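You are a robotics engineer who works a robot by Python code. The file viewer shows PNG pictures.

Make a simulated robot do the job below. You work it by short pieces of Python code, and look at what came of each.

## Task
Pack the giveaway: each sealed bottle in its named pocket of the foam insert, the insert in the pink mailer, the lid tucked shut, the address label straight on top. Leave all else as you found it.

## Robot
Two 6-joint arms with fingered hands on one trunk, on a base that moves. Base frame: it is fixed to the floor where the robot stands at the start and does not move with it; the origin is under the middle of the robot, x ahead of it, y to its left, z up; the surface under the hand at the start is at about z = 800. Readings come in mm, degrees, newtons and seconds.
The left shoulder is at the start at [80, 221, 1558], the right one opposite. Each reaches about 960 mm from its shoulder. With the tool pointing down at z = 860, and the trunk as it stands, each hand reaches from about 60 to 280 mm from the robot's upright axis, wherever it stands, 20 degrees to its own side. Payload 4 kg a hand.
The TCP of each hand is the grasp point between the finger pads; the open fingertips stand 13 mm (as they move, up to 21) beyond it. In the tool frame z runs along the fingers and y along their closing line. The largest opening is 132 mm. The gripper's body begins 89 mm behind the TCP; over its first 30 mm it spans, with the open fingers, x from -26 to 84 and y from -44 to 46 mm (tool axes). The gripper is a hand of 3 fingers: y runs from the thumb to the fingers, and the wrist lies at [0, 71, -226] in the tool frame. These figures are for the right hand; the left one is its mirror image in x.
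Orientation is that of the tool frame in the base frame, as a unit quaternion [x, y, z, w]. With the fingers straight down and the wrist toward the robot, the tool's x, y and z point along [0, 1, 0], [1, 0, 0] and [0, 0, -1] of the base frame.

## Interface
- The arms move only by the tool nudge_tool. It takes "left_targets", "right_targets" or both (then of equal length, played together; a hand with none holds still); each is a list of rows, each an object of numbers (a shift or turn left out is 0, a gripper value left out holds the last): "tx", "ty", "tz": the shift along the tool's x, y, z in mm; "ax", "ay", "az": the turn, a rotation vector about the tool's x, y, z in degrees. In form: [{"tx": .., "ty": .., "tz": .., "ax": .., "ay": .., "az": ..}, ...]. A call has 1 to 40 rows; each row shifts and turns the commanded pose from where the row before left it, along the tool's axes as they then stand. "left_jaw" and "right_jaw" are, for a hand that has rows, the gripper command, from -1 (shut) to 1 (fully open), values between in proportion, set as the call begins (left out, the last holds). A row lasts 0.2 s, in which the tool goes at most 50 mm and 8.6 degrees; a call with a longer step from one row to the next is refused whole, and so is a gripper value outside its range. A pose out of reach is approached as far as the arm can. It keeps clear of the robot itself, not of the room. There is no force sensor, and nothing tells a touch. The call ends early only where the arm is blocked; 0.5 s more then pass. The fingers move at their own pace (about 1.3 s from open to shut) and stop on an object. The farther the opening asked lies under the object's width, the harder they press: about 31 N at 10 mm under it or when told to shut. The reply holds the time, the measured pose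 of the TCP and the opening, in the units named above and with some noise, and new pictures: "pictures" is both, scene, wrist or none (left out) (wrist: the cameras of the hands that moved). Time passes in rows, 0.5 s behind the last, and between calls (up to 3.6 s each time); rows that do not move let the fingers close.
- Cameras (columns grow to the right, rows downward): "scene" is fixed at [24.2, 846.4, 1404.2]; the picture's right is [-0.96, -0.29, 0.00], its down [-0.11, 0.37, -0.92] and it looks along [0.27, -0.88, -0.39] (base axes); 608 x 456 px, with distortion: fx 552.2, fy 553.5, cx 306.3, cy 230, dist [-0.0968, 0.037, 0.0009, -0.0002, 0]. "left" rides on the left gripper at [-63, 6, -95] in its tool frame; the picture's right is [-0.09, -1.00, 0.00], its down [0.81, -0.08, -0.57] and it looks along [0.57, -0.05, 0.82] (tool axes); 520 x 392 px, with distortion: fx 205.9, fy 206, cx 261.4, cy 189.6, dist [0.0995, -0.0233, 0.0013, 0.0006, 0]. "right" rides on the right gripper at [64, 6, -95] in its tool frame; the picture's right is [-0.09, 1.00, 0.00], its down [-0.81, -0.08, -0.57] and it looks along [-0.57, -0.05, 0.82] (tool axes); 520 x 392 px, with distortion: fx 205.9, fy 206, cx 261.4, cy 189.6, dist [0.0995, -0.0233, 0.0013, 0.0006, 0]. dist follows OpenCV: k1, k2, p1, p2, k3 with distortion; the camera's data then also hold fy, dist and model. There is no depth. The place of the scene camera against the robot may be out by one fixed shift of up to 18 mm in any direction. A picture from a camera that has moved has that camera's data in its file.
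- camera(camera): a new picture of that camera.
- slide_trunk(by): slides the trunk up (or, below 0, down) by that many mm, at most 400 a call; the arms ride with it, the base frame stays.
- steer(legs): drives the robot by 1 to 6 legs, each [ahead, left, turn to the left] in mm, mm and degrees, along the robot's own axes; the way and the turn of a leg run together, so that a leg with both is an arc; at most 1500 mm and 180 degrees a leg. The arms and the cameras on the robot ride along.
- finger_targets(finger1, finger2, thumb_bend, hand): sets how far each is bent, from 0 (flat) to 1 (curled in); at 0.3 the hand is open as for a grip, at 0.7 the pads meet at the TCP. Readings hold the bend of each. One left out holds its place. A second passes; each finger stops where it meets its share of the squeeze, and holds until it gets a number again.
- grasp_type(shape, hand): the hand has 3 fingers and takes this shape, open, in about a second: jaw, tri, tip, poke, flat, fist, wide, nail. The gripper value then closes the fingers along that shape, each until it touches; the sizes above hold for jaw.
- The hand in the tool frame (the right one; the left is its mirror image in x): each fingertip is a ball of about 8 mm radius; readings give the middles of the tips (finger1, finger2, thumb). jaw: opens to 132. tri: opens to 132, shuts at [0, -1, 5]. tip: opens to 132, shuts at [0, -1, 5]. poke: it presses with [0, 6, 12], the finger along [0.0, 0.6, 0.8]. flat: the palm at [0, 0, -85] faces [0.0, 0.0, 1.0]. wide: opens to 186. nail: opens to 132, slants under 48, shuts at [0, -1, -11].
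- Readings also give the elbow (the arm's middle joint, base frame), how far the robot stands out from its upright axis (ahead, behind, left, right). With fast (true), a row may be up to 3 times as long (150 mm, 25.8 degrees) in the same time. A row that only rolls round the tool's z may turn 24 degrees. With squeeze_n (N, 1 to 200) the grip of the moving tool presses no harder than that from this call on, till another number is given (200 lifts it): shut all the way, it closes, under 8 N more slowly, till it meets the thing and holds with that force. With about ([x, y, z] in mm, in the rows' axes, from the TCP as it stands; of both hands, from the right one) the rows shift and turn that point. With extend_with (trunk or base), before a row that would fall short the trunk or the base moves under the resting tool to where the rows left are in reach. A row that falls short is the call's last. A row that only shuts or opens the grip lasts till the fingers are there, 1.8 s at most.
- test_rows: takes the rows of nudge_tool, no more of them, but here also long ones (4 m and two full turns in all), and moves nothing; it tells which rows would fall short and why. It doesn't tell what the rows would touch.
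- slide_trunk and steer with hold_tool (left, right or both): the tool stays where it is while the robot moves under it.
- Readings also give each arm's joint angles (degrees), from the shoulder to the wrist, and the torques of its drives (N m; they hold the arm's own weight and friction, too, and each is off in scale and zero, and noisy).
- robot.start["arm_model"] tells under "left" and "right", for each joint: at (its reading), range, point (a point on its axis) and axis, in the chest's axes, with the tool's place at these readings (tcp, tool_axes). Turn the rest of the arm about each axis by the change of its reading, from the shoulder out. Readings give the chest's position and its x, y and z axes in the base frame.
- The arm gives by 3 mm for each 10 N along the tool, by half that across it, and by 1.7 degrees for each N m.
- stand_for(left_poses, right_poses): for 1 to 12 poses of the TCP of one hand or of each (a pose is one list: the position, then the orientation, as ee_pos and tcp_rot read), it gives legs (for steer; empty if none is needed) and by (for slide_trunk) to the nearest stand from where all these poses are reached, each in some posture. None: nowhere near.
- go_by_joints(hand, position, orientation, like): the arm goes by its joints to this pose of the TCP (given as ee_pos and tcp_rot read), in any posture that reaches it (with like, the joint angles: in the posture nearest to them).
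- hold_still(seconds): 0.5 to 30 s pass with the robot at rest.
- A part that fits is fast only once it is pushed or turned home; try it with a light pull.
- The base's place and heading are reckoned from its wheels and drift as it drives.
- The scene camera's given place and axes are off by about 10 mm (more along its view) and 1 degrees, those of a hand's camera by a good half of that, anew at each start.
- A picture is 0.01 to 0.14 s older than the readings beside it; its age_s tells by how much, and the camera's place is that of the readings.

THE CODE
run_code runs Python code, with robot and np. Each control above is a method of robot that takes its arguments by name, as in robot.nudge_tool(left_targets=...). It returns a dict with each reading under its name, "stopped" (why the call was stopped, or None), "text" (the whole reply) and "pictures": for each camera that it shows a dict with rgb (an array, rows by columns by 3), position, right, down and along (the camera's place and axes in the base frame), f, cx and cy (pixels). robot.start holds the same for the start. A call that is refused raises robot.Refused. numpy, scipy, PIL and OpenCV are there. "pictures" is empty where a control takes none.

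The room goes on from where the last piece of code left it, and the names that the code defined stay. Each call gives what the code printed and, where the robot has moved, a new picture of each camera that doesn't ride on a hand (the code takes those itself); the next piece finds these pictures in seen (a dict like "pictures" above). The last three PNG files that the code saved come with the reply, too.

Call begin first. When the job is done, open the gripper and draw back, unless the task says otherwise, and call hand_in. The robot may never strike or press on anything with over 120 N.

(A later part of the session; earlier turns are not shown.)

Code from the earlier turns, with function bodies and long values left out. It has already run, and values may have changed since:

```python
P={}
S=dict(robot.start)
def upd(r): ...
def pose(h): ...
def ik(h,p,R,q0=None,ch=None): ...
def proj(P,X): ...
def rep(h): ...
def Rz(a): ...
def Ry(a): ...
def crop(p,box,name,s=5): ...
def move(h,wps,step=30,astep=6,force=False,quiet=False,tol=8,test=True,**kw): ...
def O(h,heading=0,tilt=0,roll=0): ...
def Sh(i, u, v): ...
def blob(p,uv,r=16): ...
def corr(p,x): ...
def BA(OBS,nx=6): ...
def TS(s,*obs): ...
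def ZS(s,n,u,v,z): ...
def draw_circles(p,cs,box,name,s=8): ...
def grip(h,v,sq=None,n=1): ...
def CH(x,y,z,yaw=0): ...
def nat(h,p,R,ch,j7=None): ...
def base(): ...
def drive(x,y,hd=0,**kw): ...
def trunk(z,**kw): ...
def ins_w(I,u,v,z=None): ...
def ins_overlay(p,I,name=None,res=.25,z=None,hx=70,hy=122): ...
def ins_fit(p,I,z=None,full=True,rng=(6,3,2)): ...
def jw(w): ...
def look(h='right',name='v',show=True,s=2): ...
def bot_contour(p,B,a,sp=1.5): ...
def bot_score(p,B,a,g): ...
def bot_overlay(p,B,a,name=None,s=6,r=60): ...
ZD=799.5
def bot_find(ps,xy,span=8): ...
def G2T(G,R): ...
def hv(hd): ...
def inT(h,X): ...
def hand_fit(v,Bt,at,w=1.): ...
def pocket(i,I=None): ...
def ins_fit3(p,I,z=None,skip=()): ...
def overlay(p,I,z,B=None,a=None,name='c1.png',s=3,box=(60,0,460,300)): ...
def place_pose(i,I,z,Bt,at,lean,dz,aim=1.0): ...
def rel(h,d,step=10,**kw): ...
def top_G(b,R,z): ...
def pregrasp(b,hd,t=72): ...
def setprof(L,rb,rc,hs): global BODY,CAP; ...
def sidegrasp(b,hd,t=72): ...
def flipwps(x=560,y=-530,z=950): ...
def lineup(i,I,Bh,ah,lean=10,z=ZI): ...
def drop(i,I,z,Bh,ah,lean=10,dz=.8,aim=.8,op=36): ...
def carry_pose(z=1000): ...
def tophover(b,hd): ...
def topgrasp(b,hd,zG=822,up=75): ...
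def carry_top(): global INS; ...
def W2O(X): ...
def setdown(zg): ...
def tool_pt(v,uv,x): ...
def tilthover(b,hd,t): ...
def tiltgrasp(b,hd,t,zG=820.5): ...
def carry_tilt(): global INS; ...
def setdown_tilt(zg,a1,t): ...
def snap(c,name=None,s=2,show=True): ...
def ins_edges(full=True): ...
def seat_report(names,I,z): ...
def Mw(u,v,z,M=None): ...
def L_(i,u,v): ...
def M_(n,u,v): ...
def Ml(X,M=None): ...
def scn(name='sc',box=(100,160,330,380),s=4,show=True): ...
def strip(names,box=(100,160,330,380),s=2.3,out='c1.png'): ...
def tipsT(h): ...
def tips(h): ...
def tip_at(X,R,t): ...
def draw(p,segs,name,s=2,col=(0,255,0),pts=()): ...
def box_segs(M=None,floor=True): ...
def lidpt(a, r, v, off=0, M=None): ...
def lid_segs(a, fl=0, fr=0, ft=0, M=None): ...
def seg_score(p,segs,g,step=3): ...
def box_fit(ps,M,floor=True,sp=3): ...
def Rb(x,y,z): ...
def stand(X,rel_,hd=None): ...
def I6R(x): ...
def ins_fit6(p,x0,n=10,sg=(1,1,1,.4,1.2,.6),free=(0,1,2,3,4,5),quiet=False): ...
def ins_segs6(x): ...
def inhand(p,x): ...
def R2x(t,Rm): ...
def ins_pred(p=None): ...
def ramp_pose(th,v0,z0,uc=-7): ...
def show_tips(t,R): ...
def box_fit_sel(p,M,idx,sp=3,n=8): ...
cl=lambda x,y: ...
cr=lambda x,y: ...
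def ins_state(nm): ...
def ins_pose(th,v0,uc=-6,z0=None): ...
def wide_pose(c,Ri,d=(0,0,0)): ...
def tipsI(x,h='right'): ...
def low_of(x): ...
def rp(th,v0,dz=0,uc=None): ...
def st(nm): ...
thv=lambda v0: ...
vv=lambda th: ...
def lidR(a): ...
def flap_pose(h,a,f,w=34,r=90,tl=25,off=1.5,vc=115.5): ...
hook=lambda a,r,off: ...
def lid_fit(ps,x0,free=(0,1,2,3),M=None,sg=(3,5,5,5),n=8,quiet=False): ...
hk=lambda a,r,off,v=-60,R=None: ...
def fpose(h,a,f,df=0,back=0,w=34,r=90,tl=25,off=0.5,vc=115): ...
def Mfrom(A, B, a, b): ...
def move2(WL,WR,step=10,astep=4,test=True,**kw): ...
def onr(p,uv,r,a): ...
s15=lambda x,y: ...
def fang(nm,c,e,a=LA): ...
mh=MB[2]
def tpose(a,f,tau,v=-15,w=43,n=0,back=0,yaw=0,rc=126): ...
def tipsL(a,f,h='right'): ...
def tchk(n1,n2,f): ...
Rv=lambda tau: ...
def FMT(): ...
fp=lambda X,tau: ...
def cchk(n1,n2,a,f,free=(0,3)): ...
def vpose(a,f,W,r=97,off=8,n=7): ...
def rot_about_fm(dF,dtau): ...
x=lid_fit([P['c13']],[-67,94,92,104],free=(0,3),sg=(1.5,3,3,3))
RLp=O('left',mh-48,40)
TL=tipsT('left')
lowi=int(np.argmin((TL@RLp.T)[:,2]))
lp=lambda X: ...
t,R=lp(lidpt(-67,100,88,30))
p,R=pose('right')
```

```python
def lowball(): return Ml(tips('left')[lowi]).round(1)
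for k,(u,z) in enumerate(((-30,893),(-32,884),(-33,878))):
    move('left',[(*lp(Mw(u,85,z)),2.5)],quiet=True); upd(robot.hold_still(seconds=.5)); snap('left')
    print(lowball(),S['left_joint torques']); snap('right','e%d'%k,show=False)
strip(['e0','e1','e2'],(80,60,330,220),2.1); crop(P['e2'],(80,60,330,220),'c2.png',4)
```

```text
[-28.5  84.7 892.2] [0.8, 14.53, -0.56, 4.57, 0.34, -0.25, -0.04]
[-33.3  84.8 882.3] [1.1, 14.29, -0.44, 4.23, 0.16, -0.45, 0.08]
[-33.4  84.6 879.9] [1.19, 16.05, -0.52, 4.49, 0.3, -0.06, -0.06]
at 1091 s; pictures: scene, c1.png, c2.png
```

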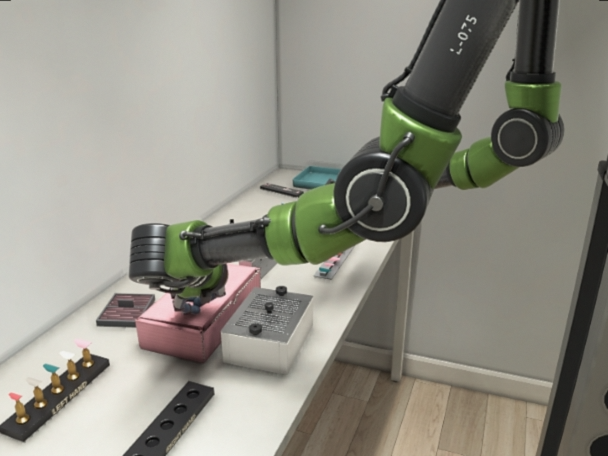

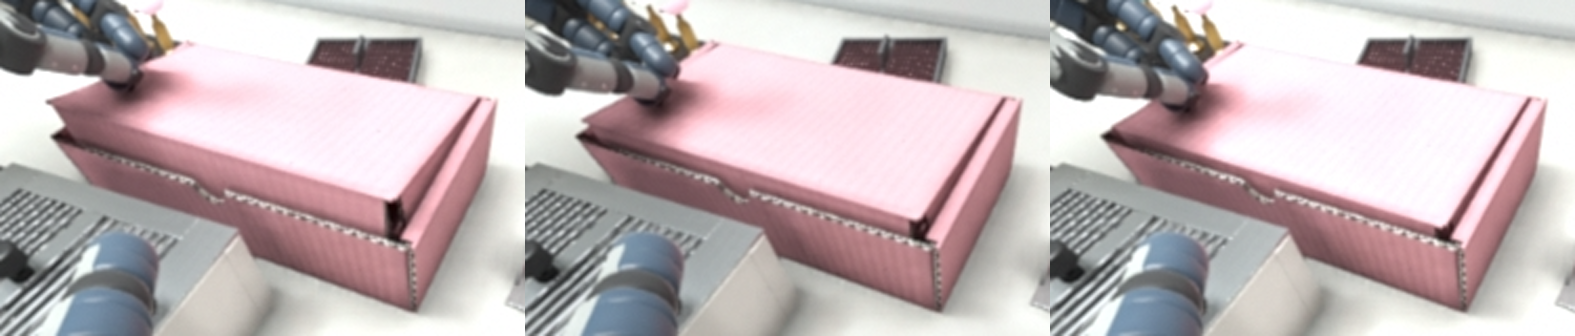

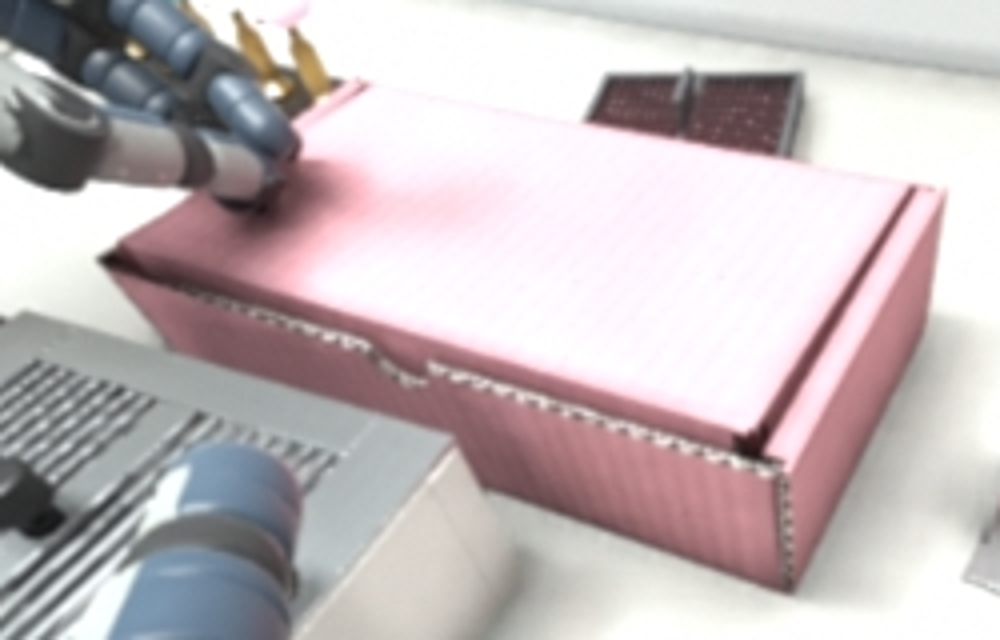

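```python
for k in range(4):
    rel('left',np.array([0,0,-3.5]),2,quiet=True,tol=14); upd(robot.hold_still(seconds=.5)); snap('left')
    print(lowball(),S['left_joint torques']); snap('right','e%d'%(k+3),show=False)
    if S['left_joint torques'][5]<-1.3 or S['left_joint torques'][1]<9.5: break
crop(P['e%d'%(k+3)],(80,60,330,220),'c2.png',4)
```

```text
[-32.4  85.1 875.3] [0.89, 15.58, -0.3, 4.44, 0.4, -0.26, -0.04]
[-32.2  84.2 872.6] [1.22, 16.16, -0.45, 4.7, 0.32, -0.09, -0.07]
[-33.1  84.2 870.1] [1.59, 14.78, -0.44, 3.73, -0.1, -0.2, 0.14]
[-33.9  84.5 869.8] [0.7, 11.94, -0.36, 1.59, -0.73, -0.04, 0.35]
at 1096 s; pictures: scene, c2.png
```

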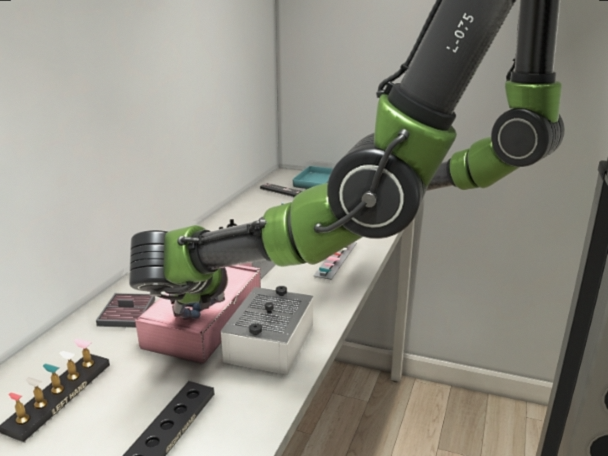

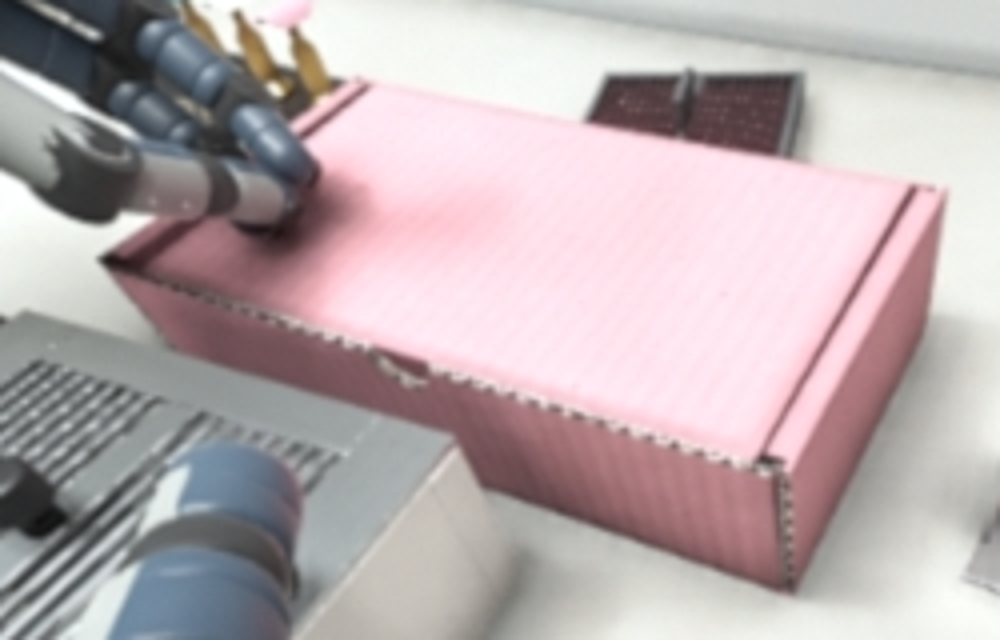

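```python
rel('left',np.array([0,0,-2.]),2,quiet=True,tol=14); upd(robot.hold_still(seconds=3)); print(lowball(),S['left_joint torques'])
snap('right','e7',show=False)
rel('left',np.array([0,0,12.]),2,quiet=True,tol=14); upd(robot.hold_still(seconds=.5)); snap('left'); print(lowball(),S['left_joint torques'])
snap('right','e8',show=False)
rel('left',np.array([0,0,22.]),4,quiet=True,tol=14); upd(robot.hold_still(seconds=4)); snap('left'); print(lowball(),S['left_joint torques'])
snap('right','e9',show=False)
strip(['e7','e8','e9'],(80,60,330,220),2.1); crop(P['e9'],(80,60,330,220),'c2.png',4)
```

```text
[-31.1  86.  869.5] [1.24, 9.56, -0.37, -0.18, -1.46, -0.16, 0.67]
[-35.1  82.9 876.9] [1.24, 15.79, -0.43, 4.9, 0.47, -0.25, -0.13]
[-35.4  82.7 897.4] [1.27, 15.52, -0.52, 5.21, 0.49, -0.21, -0.09]
at 1108 s; pictures: scene, c1.png, c2.png
```

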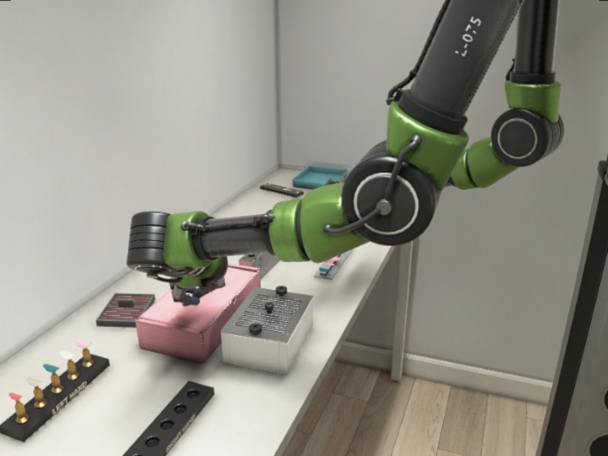

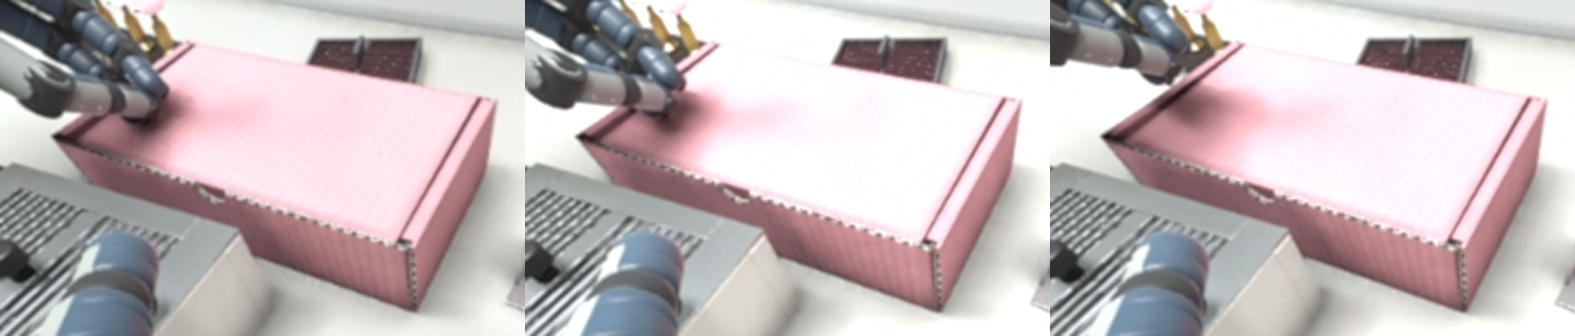

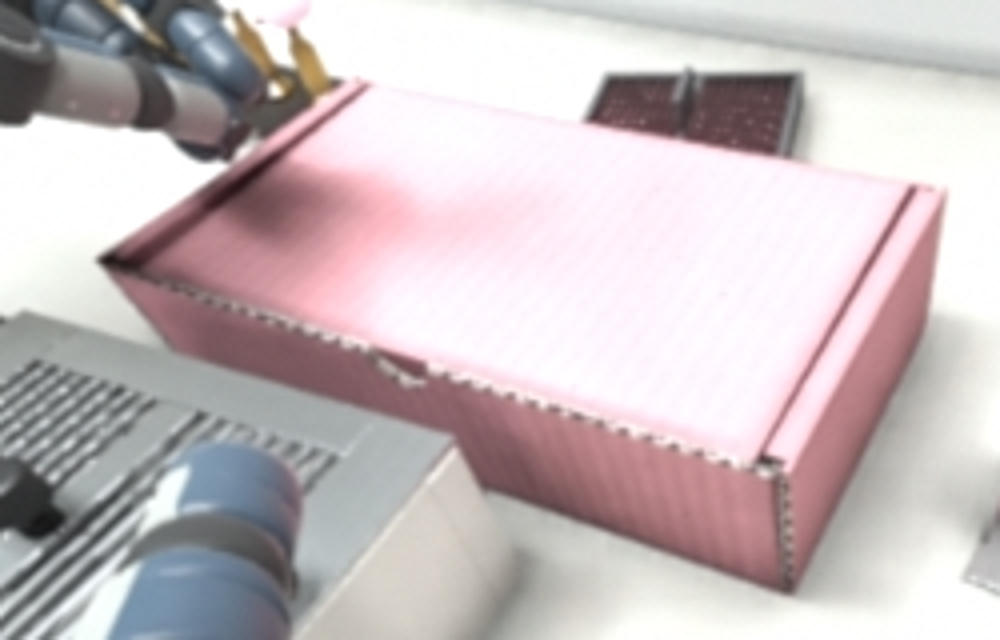

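```python
move('left',[(Mw(-45,110,960),RLp,20),(Rb(480,300,1060),O('left',base()[2]-5,60),30,7)])
move('right',[(Rb(500,-260,1030),O('right',base()[2]-10,62),30,7)])
for xy in ((220,-830),(260,-820),(260,-990),(190,-500)): print(xy,W2O(xy),Ml(np.r_[W2O(xy)[:2],0]))
print(base(),S['stands out'],S['right_elbow'])
look('right','r1',True)
```

```text
left p [ 406.8  268.5 1059.1] z [0.84, -0.21, -0.49] y [0.24, 0.97, -0.0] w 0.0 q [36.7, -16.8, 0.0, 111.6, 67.4, -88.0, 26.1]
right p [ 334.7 -287.6 1028.2] z [0.83, -0.29, -0.47] y [-0.33, -0.94, -0.0] w 131.6 q [20.0, -23.1, 0.0, 110.0, 66.4, -54.6, 30.6]
(220, -830) [ 117.8 -844.5] [-224.8 -841.     0. ]
(260, -820) [ 158.7 -839.3] [-185.3 -829.3    0. ]
(260, -990) [  138.7 -1008.1] [-178.3 -999.2    0. ]
(190, -500) [ 126.7 -513.3] [-268.4 -512.5    0. ]
[-116.9   48.2   -9.2] [534.0, 290.0, 449.0, 363.0] [-175.7, -123.0, 1192.4]
at 1113 s; pictures: scene, r1.png
```

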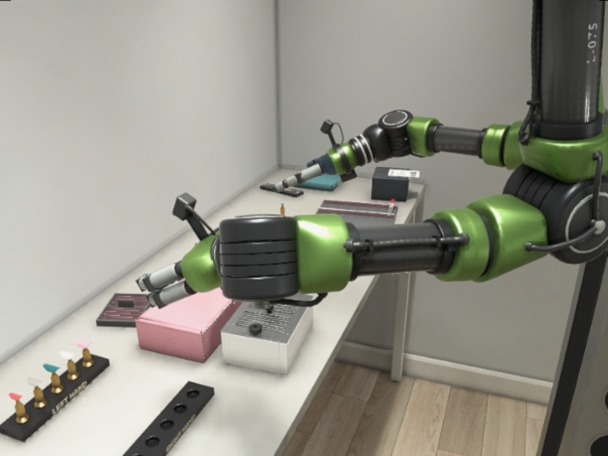

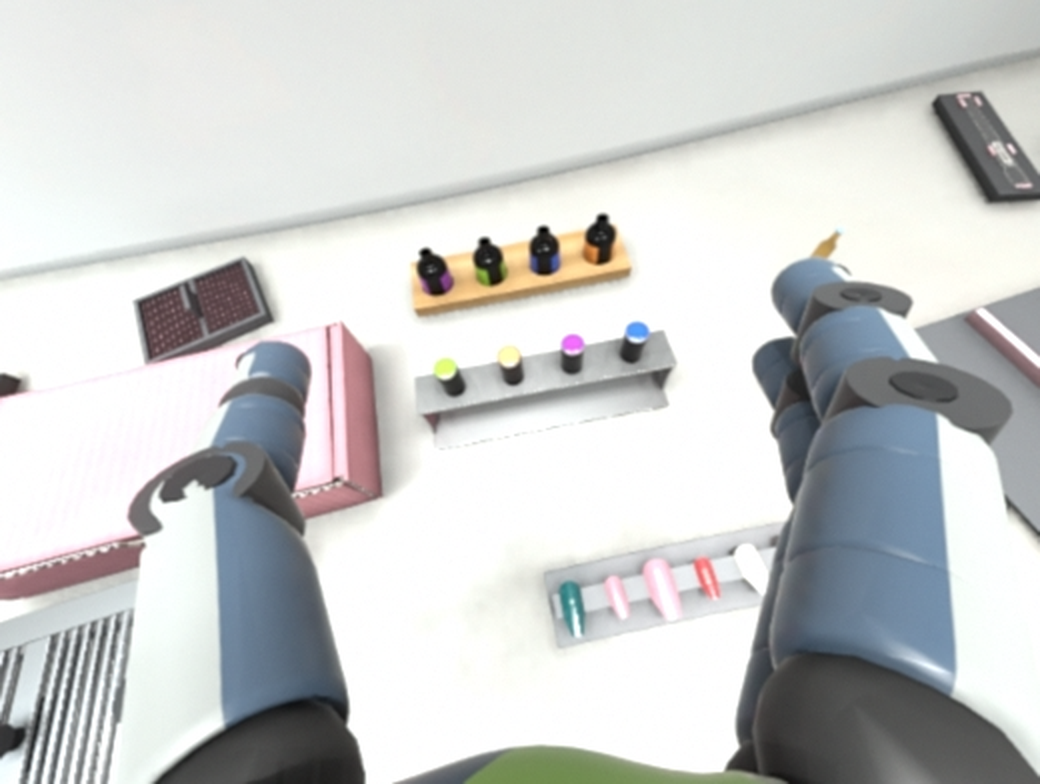

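```python
LB=np.r_[W2O((220,-830))[:2],872]
sx=stand(LB,(410,-470),-8); print(sx)
drive(sx[0],sx[1],-8)
move('right',[(Rb(430,-400,1010),O('right',-8-28,58),25,6)])
look('right','d0',True); print(proj(P['d0'],LB)*2)
```

```text
[-222.8 -322. ]
base [-221.6 -331.2   -8. ] None [-222.3, -327.8, 1551.1]
right p [ 149.  -789.5 1009.4] z [0.69, -0.49, -0.53] y [-0.59, -0.81, -0.0] w 131.6 q [45.6, -24.5, 0.0, 110.2, 65.4, -63.4, 29.6]
[[651.3 441.5]]
at 1118 s; pictures: scene, d0.png
```

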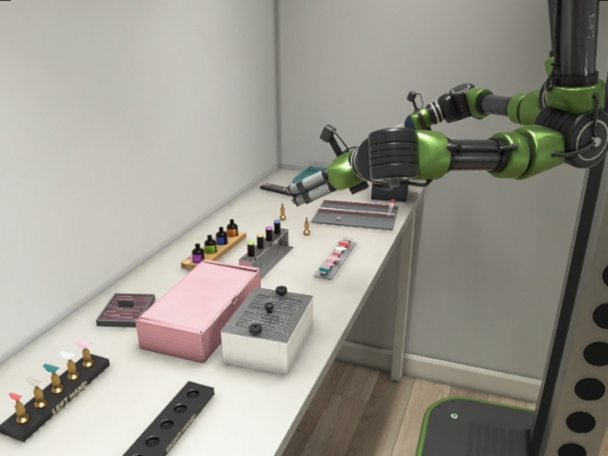

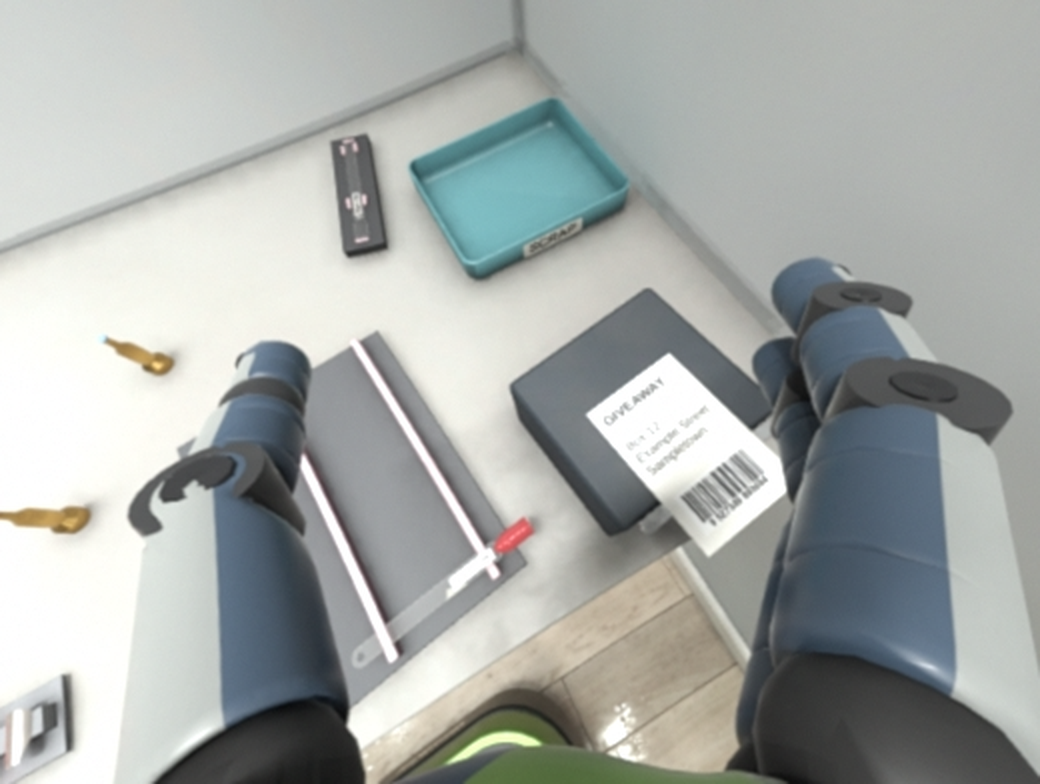

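```python
move('right',[(np.array([105,-745,945.]),O('right',-62,72),20,6)])
look('right','d1',True)
move('right',[(np.array([95,-745,872.]),O('right',-70,92),15,6)])
look('right','d2',True)
```

```text
NOT MOVED: ik err 15.248742644255753 jump 38.29759238364163 [ 14.2 -31.5   0.   93.5 164.  -14.4 -62.9]
Traceback (most recent call last):
  File "code199", line 1, in <module>
    move('right',[(np.array([105,-745,945.]),O('right',-62,72),20,6)])
    ~~~~^^^^^^^^^^^^^^^^^^^^^^^^^^^^^^^^^^^^^^^^^^^^^^^^^^^^^^^^^^^^^^
  File "code7", line 7, in move
    print('NOT MOVED: ik err',w,'jump',j,q); raise RuntimeError('ik')
                                             ^^^^^^^^^^^^^^^^^^^^^^^^
RuntimeError: ik
at 1118 s; pictures: none, as the robot has not moved
```

```python
cs=[ZS(2,'d0',*uv,872) for uv in ((586,413),(669,354),(710,555))]; print([c.round(1) for c in cs],np.linalg.norm(cs[0]-cs[1]),np.linalg.norm(cs[0]-cs[2]),np.degrees(np.arctan2(*(cs[0]-cs[2])[1::-1])))
print('desk edge',ZS(2,'d0',690,538,ZD),ZS(2,'d0',365,748,ZD),'wall',ZS(2,'d0',760,330,ZD),ZS(2,'d0',525,55,ZD))
Lp=cs[2]+(cs[1]-cs[0])/2; print(Lp)
Rl=lambda hd,tau: Rz(hd)@Ry(-tau)@O('right',90,0)
b=base()
for bh in (-8,-25,-38):
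  for z in (1350,1450):
    ch=CH(b[0],b[1],z,bh); out=[]
    for hd,tau in ((-7,90),(-7,65),(-25,90),(-25,65)):
        for bk in (0,50):
            R=Rl(hd,tau); q,e=nat('right',Lp-R[:,2]*bk,R,ch); out.append((hd,tau,bk,round(float(e)),q[[0,1,3,4,5,6]].round(0).astype(int).tolist()))
    print(bh,z); [print('    ',o) for o in out]
```

```text
[array([ 154.8, -827.3,  872. ]), array([ 151.1, -892.9,  872. ]), array([  58.9, -824.5,  872. ])] 65.65880802250555 95.95228095870999 -1.7217767431336364
desk edge [  59.7 -840.6  799.5] [ 100.9 -608.8  799.5] wall [ 134.4 -999.9  799.5] [  544.  -1082.2   799.5]
[  57.1 -857.2  872. ]
-8 1350
     (-7, 90, 0, 0, [80, -17, 107, 50, -84, -84])
     (-7, 90, 50, 0, [91, -17, 107, 50, -92, -91])
     (-7, 65, 0, 0, [70, -15, 120, 24, -96, -67])
     (-7, 65, 50, 0, [79, -16, 124, 25, -103, -73])
     (-25, 90, 0, 0, [75, -27, 114, 46, -64, -70])
     (-25, 90, 50, 0, [88, -30, 116, 49, -73, -81])
     (-25, 65, 0, 0, [64, -22, 125, 18, -86, -45])
     (-25, 65, 50, 0, [73, -26, 132, 20, -91, -53])
-8 1450
     (-7, 90, 0, 0, [81, -13, 86, 52, -73, -98])
     (-7, 90, 50, 0, [91, -13, 87, 51, -81, -104])
     (-7, 65, 0, 0, [70, -15, 103, 24, -81, -73])
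     (-7, 65, 50, 0, [79, -17, 108, 24, -87, -80])
     (-25, 90, 0, 0, [75, -22, 93, 53, -53, -84])
     (-25, 90, 50, 0, [88, -25, 95, 54, -63, -94])
     (-25, 65, 0, 0, [64, -22, 109, 19, -70, -51])
     (-25, 65, 50, 0, [73, -27, 115, 21, -75, -59])
-25 1350
     (-7, 90, 0, 0, [49, -16, 106, 48, -73, -75])
     (-7, 90, 50, 0, [59, -18, 108, 49, -80, -82])
     (-7, 65, 0, 0, [40, -12, 117, 21, -92, -55])
     (-7, 65, 50, 0, [48, -14, 123, 23, -98, -61])
     (-25, 90, 0, 0, [39, -24, 112, 38, -52, -54])
     (-25, 90, 50, 0, [49, -30, 115, 44, -57, -64])
     (-25, 65, 0, 0, [32, -18, 122, 13, -83, -31])
     (-25, 65, 50, 0, [38, -23, 130, 15, -87, -37])
-25 1450
     (-7, 90, 0, 0, [49, -12, 85, 53, -62, -89])
     (-7, 90, 50, 0, [59, -14, 87, 53, -70, -95])
     (-7, 65, 0, 0, [40, -12, 101, 22, -76, -61])
     (-7, 65, 50, 0, [48, -15, 107, 23, -82, -67])
     (-25, 90, 0, 0, [39, -20, 92, 49, -40, -69])
     (-25, 90, 50, 0, [49, -25, 95, 53, -47, -79])
     (-25, 65, 0, 0, [32, -18, 105, 14, -67, -35])
     (-25, 65, 50, 0, [39, -24, 113, 16, -70, -41])
-38 1350
     (-7, 90, 0, 0, [27, -11, 102, 45, -67, -68])
     (-7, 90, 50, 0, [36, -15, 105, 47, -73, -74])
     (-7, 65, 0, 0, [20, -6, 112, 19, -90, -48])
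     (-7, 65, 50, 0, [27, -10, 119, 21, -95, -53])
     (-25, 90, 0, 0, [17, -19, 108, 31, -48, -42])
     (-25, 90, 50, 0, [24, -25, 113, 37, -50, -51])
     (-25, 65, 0, 0, [12, -11, 117, 10, -83, -24])
     (-25, 65, 50, 0, [16, -17, 125, 12, -86, -28])
-38 1450
     (-7, 90, 0, 0, [27, -8, 81, 52, -56, -82])
     (-7, 90, 50, 0, [36, -11, 84, 53, -62, -88])
     (-7, 65, 0, 0, [20, -7, 96, 20, -74, -54])
     (-7, 65, 50, 0, [27, -11, 103, 21, -79, -59])
     (-25, 90, 0, 0, [17, -15, 88, 42, -35, -57])
     (-25, 90, 50, 0, [24, -21, 92, 48, -38, -67])
     (-25, 65, 0, 0, [12, -12, 101, 11, -67, -28])
     (-25, 65, 50, 0, [17, -18, 109, 13, -70, -32])
at 1118 s; pictures: none, as the robot has not moved
```

```python
move('right',[(Rb(480,-270,1020),O('right',-8,60),25,6)])
b=base(); drive(b[0],b[1],-25)
trunk(1460) if pose('right')[0][2]-91>915 else None
rep('right'); print(S['stands out'])
move('right',[(np.array([70,-775,945.]),O('right',-32,66),20,6)])
look('right','d1',True)
```

```text
right p [ 219.1 -666.6 1019.4] z [0.86, -0.12, -0.5] y [-0.14, -0.99, -0.0] w 131.6 q [29.8, -21.0, 0.0, 108.4, 67.4, -74.0, 24.1]
base [-225.1 -332.7  -25.3] None [-222.9, -331.8, 1551.1]
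chest [-221.0, -330.8, 1459.6] None
right p [  98.5 -782.6  929.3] z [0.78, -0.37, -0.5] y [-0.43, -0.9, 0.0] w 131.6 q [30.0, -21.0, 0.0, 108.5, 67.4, -74.2, 24.2]
[511.0, 290.0, 449.0, 406.0]
NOT MOVED right hand would fall short: row 1, 2 (row 1: the arm would meet the robot's body; short by 4.0 mm and 1.0 degrees; the last pose is in reach with the trunk moved by 100.0 mm; with extend_with the robot looks for a place from which the rows are in reach)
right fingertips at the last pose, as now bent (base frame): [[39.0, -843.0, 954.0], [31.0, -838.0, 932.0], [113.0, -714.0, 944.0]]
Traceback (most recent call last):
  File "code201", line 5, in <module>
    move('right',[(np.array([70,-775,945.]),O('right',-32,66),20,6)])
    ~~~~^^^^^^^^^^^^^^^^^^^^^^^^^^^^^^^^^^^^^^^^^^^^^^^^^^^^^^^^^^^^^
  File "code7", line 11, in move
    print('NOT MOVED',t['text']); raise RuntimeError('test')
                                  ^^^^^^^^^^^^^^^^^^^^^^^^^^
RuntimeError: test
at 1123 s; pictures: scene
```

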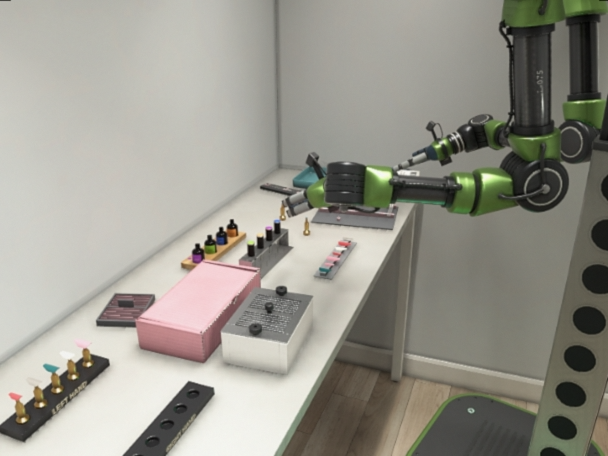

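```python
snap('right','d1',show=True)
trunk(1540)
bh=base()[2]
move('left',[(Rb(380,500,1100),O('left',bh+35,62),40,8),(Rb(120,680,1130),O('left',bh+85,68),40,8)])
move('left',[(Rb(-100,660,1130),O('left',bh+135,72),40,8)])
look('left','back',True)
```

```text
chest [-222.5, -330.5, 1540.6] None
left p [ 172.2  232.2 1129.3] z [0.47, 0.8, -0.38] y [-0.86, 0.51, -0.0] w 0.0 q [101.7, -18.3, 0.0, 121.7, 64.4, -65.4, 38.5]
NOT MOVED: ik err 3.117212670799796 jump 11.525819282646452 [107.  -20.7   0.  120.9  28.5 -27.1  72.6]
Traceback (most recent call last):
  File "code202", line 5, in <module>
    move('left',[(Rb(-100,660,1130),O('left',bh+135,72),40,8)])
    ~~~~^^^^^^^^^^^^^^^^^^^^^^^^^^^^^^^^^^^^^^^^^^^^^^^^^^^^^^^
  File "code7", line 7, in move
    print('NOT MOVED: ik err',w,'jump',j,q); raise RuntimeError('ik')
                                             ^^^^^^^^^^^^^^^^^^^^^^^^
RuntimeError: ik
at 1128 s; pictures: scene, d1.png
```

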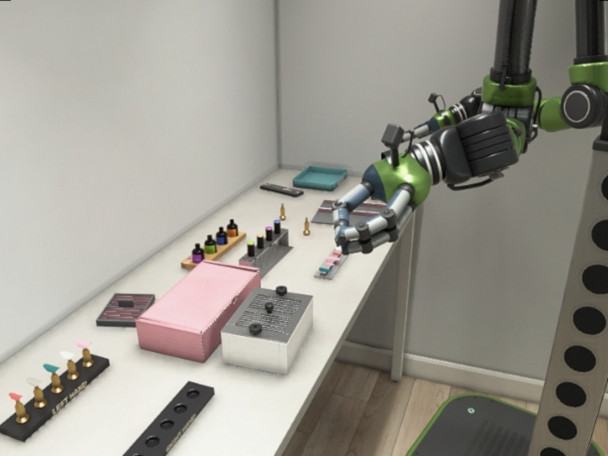

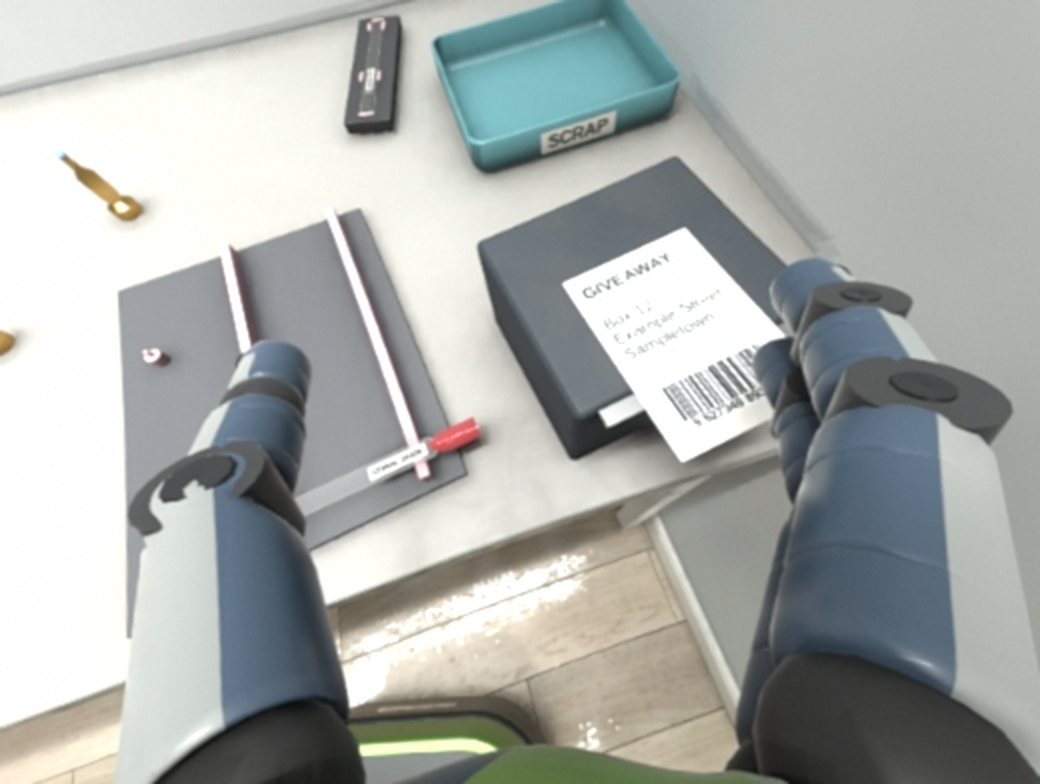

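```python
move('left',[(Rb(-40,640,1080),O('left',bh+105,38),40,8)],left_jaw=1)
look('left','back',False)
fpn=[(-290,300),(-290,-300),(-450,-300),(-450,300)]
draw(P['back'],[(Rb(*fpn[i],0),Rb(*fpn[(i+1)%4],0)) for i in range(4)],'d.png')
```

```text
NOT MOVED: ik err 52.688919999313924 jump 9.369873050477914 [107.  -11.7   0.  124.5  35.7 -78.6  79.9]
Traceback (most recent call last):
  File "code203", line 1, in <module>
    move('left',[(Rb(-40,640,1080),O('left',bh+105,38),40,8)],left_jaw=1)
    ~~~~^^^^^^^^^^^^^^^^^^^^^^^^^^^^^^^^^^^^^^^^^^^^^^^^^^^^^^^^^^^^^^^^^
  File "code7", line 7, in move
    print('NOT MOVED: ik err',w,'jump',j,q); raise RuntimeError('ik')
                                             ^^^^^^^^^^^^^^^^^^^^^^^^
RuntimeError: ik
at 1128 s; pictures: none, as the robot has not moved
```

```python
move('left',[(Rb(60,660,1080),O('left',bh+98,36),40,8)],left_jaw=1)
look('left','back',False)
fpn=[(-290,300),(-290,-300),(-450,-300),(-450,300)]
draw(P['back'],[(Rb(*fpn[i],0),Rb(*fpn[(i+1)%4],0)) for i in range(4)],'d.png')
```

```text
left p [ 112.   237.2 1079.3] z [0.18, 0.56, -0.81] y [-0.96, 0.3, -0.0] w 131.9 q [103.7, -10.0, 0.0, 123.0, 43.4, -83.2, 77.6]
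at 1130 s; pictures: scene, d.png
```

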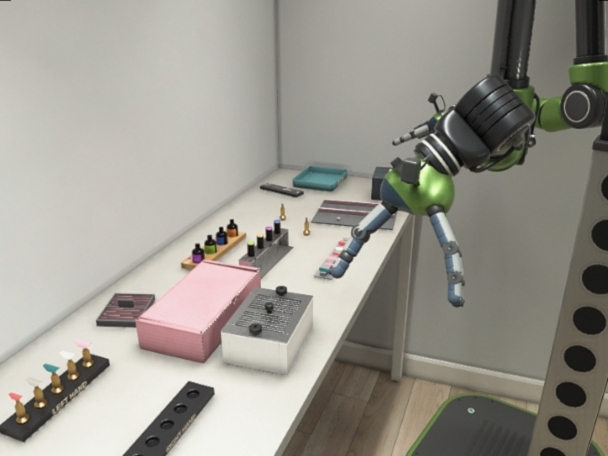

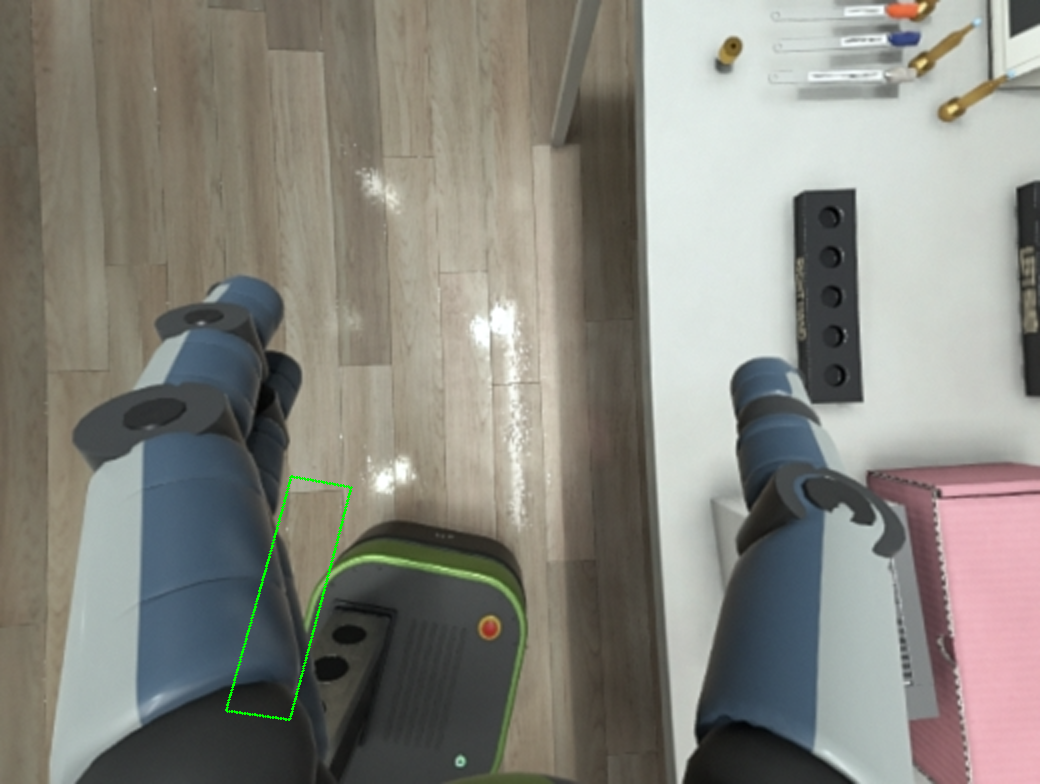

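```python
move('left',[(Rb(380,500,1100),O('left',bh+40,58),40,8),(Rb(470,330,1100),O('left',bh+5,60),40,8)])
X=Rb(-120,10,0); drive(X[0],X[1],bh)
move('right',[(np.array([75,-790,1000.]),O('right',-30,52),25,6)])
look('right','d2',True)
trunk(1480)
move('right',[(np.array([20,-790,915.]),O('right',-35,80),20,6)])
look('right','d3',True)
```

```text
left p [ 340.3 -234.4 1100.9] z [0.81, -0.3, -0.51] y [0.35, 0.94, 0.0] w 131.9 q [40.6, -20.4, 0.0, 123.4, 65.3, -85.8, 36.4]
base [-326.7 -271.4  -25.2] None [-327.0, -271.9, 1540.6]
right p [  74.2 -789.   999.5] z [0.68, -0.4, -0.61] y [-0.5, -0.86, 0.01] w 131.6 q [22.2, -5.1, 0.0, 97.2, 58.6, -68.3, 41.0]
chest [-327.1, -271.4, 1480.3] None
right p [  19.5 -790.2  915.2] z [0.81, -0.56, -0.17] y [-0.57, -0.82, -0.0] w 131.6 q [30.5, -12.8, 0.0, 82.8, 92.8, -60.6, -12.2]
at 1141 s; pictures: scene, d2.png, d3.png
```

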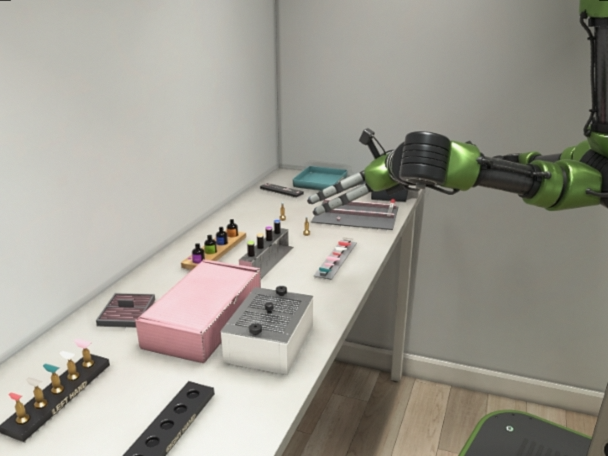

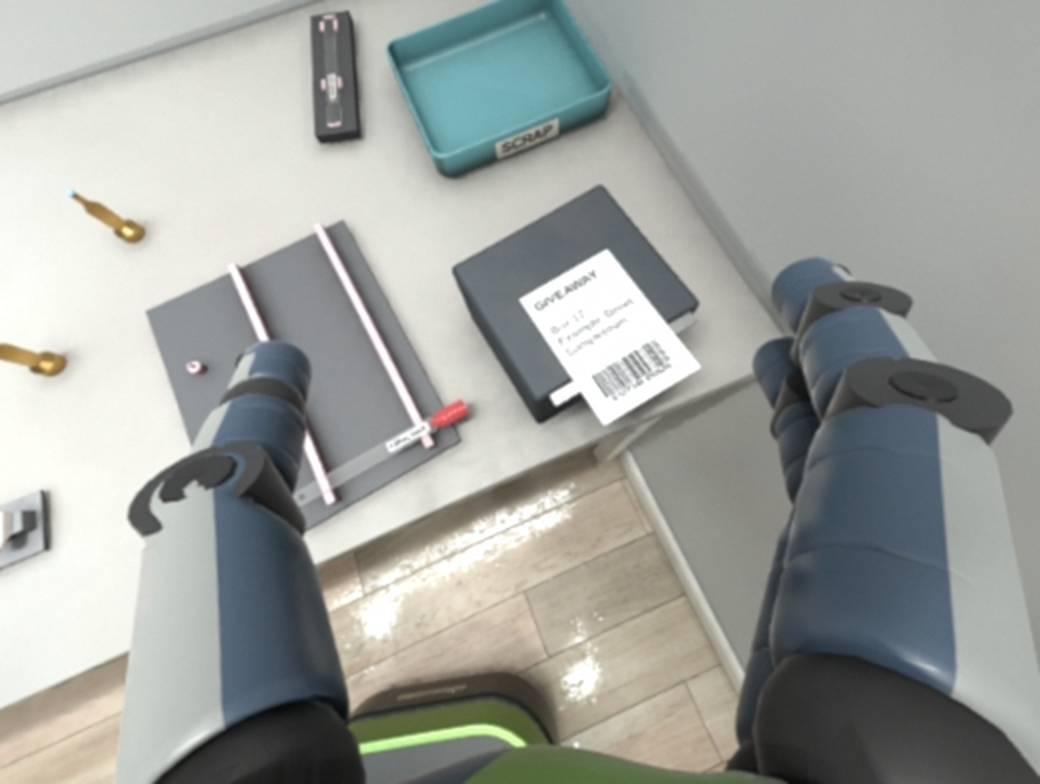

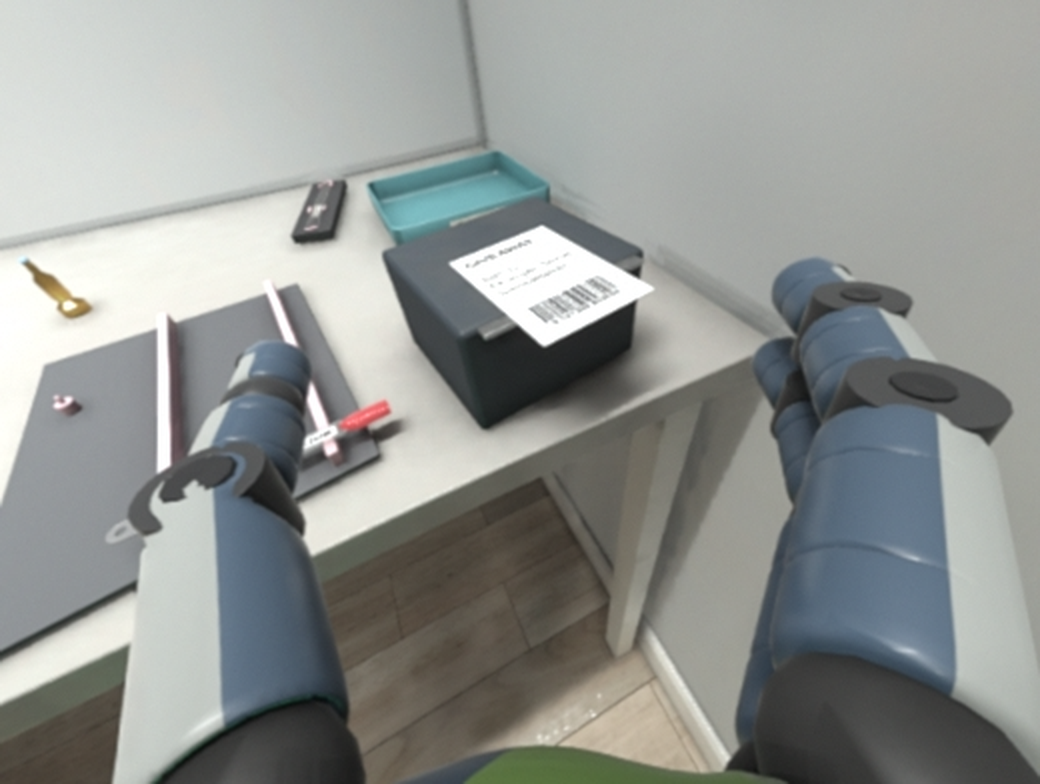

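```python
prs={'FL':((519,301),(450,262)),'FR':((607,250),(542,226)),'NR':((701,368),(654,289)),'NL':((605,425),(545,346)),'barL':((554,406),(488,337)),'barR':((696,318),(640,261)),'boxBL':((452,271),(383,252)),'boxBR':((600,186),(537,199)),'botNL':((540,423),(486,429))}
LC={}
for k,(a,b_) in prs.items():
    X,e=TS(2,('d2',*a),('d3',*b_)); LC[k]=X; print(k,X.round(1),e)
print(np.linalg.norm(LC['FL']-LC['FR']),np.linalg.norm(LC['NL']-LC['NR']),np.linalg.norm(LC['FL']-LC['NL']),np.linalg.norm(LC['FR']-LC['NR']))
d=(LC['FL']+LC['FR']-LC['NL']-LC['NR'])/2; LH=np.degrees(np.arctan2(d[1],d[0])); print(LH)
crop(P['d3'],(180,85,345,225),'c1.png',6)
```

```text
FL [ 150.4 -825.8  876.8] [1.3, 1.3]
FR [ 148.5 -890.7  876.1] [0.8, 0.8]
NR [  55.1 -886.9  876. ] [0.7, 0.7]
NL [  58.2 -823.3  874.7] [0.7, 0.7]
barL [  83.  -807.3  873.1] [2.1, 2.1]
barR [  81.5 -906.4  872.5] [0.5, 0.5]
boxBL [ 194.5 -802.3  874.6] [1.4, 1.4]
boxBR [ 193.3 -919.   871.2] [1.7, 1.7]
botNL [  92.9 -800.3  800.9] [1.0, 1.0]
64.95263428531926 63.7312723308302 92.19599303491042 93.47452878183277
-1.938167670138572
at 1141 s; pictures: c1.png
```

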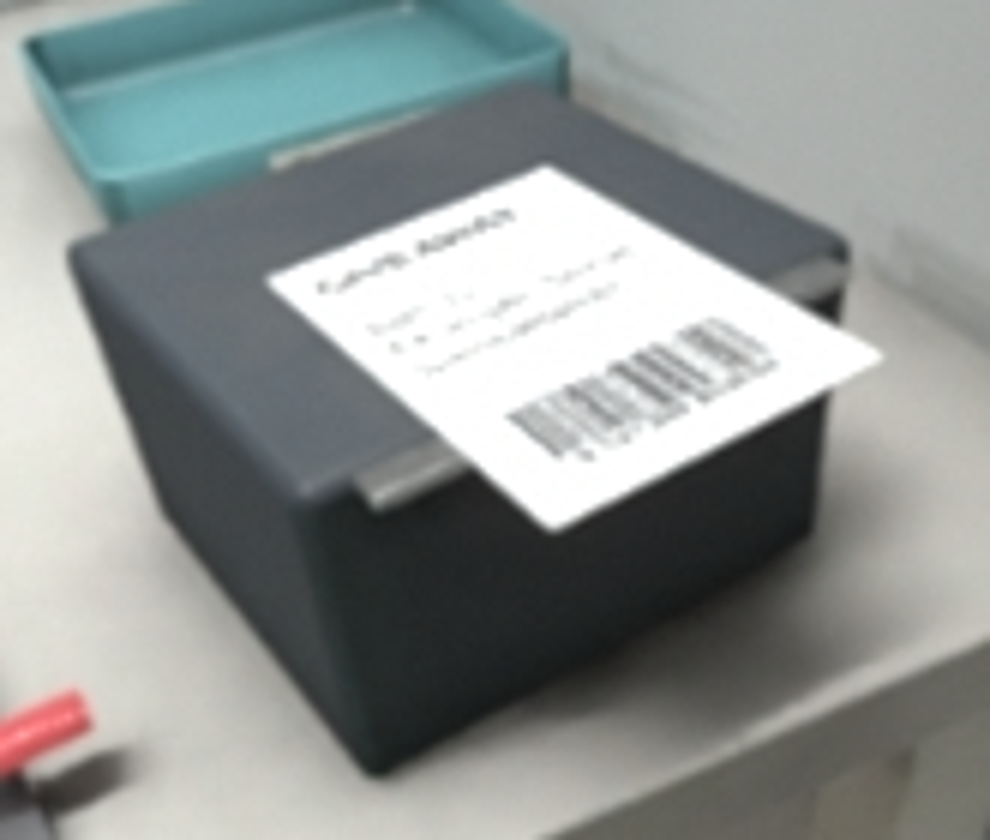

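```python
LN=(LC['NL']+LC['NR'])/2; LN[2]=875.6; lh=hv(LH); print(LN,lh)
RLb=Rl(LH,76); GL=LN+lh*11.5
t=G2T(GL-lh*50,RLb)
print(ik('right',t,RLb,[40,-10,0,90,40,-70,-70]))
move('right',[(np.array([-5,-815,905.]),Rz(-22)@Ry(-78)@O('right',45,0),20,7),(t,RLb,15,7)],right_jaw=jw(36))
upd(robot.hold_still(seconds=.5)); look('right','d4',False)
lsegs=lambda C:[(C['FL'],C['FR']),(C['FR'],C['NR']),(C['NR'],C['NL']),(C['NL'],C['FL'])]
draw(P['d4'],lsegs(LC),'d.png'); print(tips('right').round(1))
```

```text
[  56.7 -855.1  875.6] [ 1. -0.  0.]
(array([ 39. ,   2.8,   0. ,  75. ,  35.3, -64.2, -74.3]), np.float64(2.889308630911115e-13))
right p [  13.3 -854.8  875.6] z [0.97, -0.03, -0.24] y [0.24, -0.01, 0.97] w 35.9 q [39.4, 2.3, 0.0, 75.8, 35.4, -64.7, -74.6]
[[  22.7 -843.5  897.6]
 [  22.8 -867.2  897.5]
 [   9.3 -854.7  846.1]]
at 1145 s; pictures: scene, d.png
```

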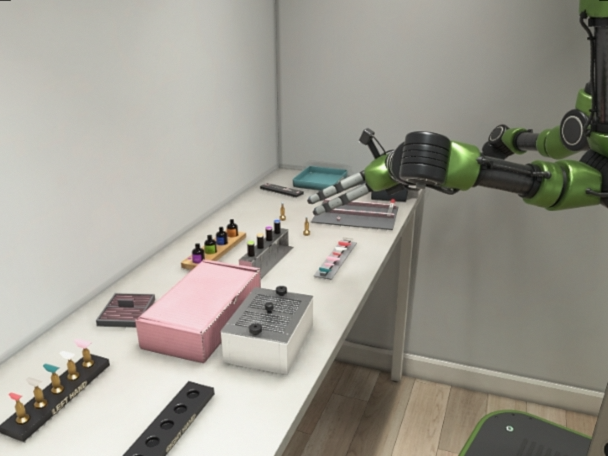

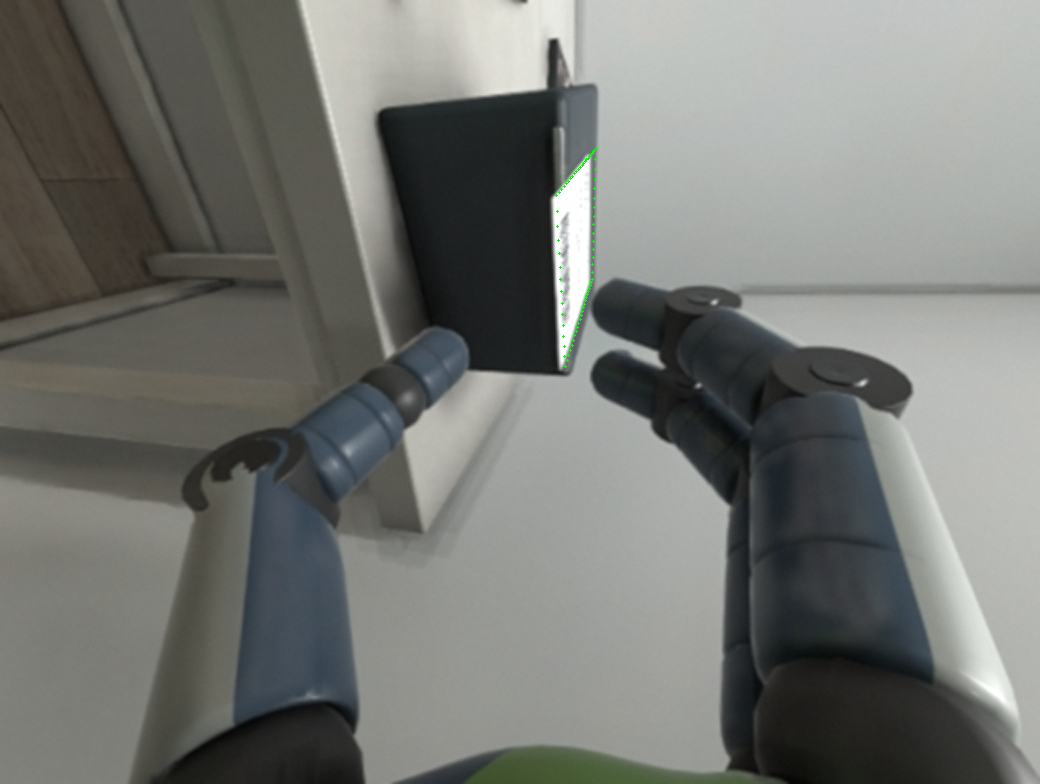

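```python
GL=LN+lh*11.5; GL[2]=874.3
move('right',[(G2T(GL,RLb),RLb,7)])
upd(robot.hold_still(seconds=.5)); look('right','d5',False); print(tips('right').round(1))
print(grip('right',jw(14),sq=4,n=2)); upd(robot.hold_still(seconds=.5)); look('right','d6',False); print(tips('right').round(1))
draw(P['d6'],lsegs(LC),'d.png')
```

```text
right p [  66.2 -853.8  878.2] z [0.97, -0.03, -0.24] y [0.24, -0.01, 0.97] w 35.9 q [32.6, 6.2, 0.0, 71.6, 34.1, -60.6, -68.5]
[[  75.6 -842.9  902.3]
 [  75.7 -866.5  902.1]
 [  62.3 -854.   850.8]]
13.0
[[  72.9 -842.2  890.9]
 [  73.2 -866.7  891.8]
 [  65.  -854.5  862.1]]
at 1152 s; pictures: scene, d.png
```

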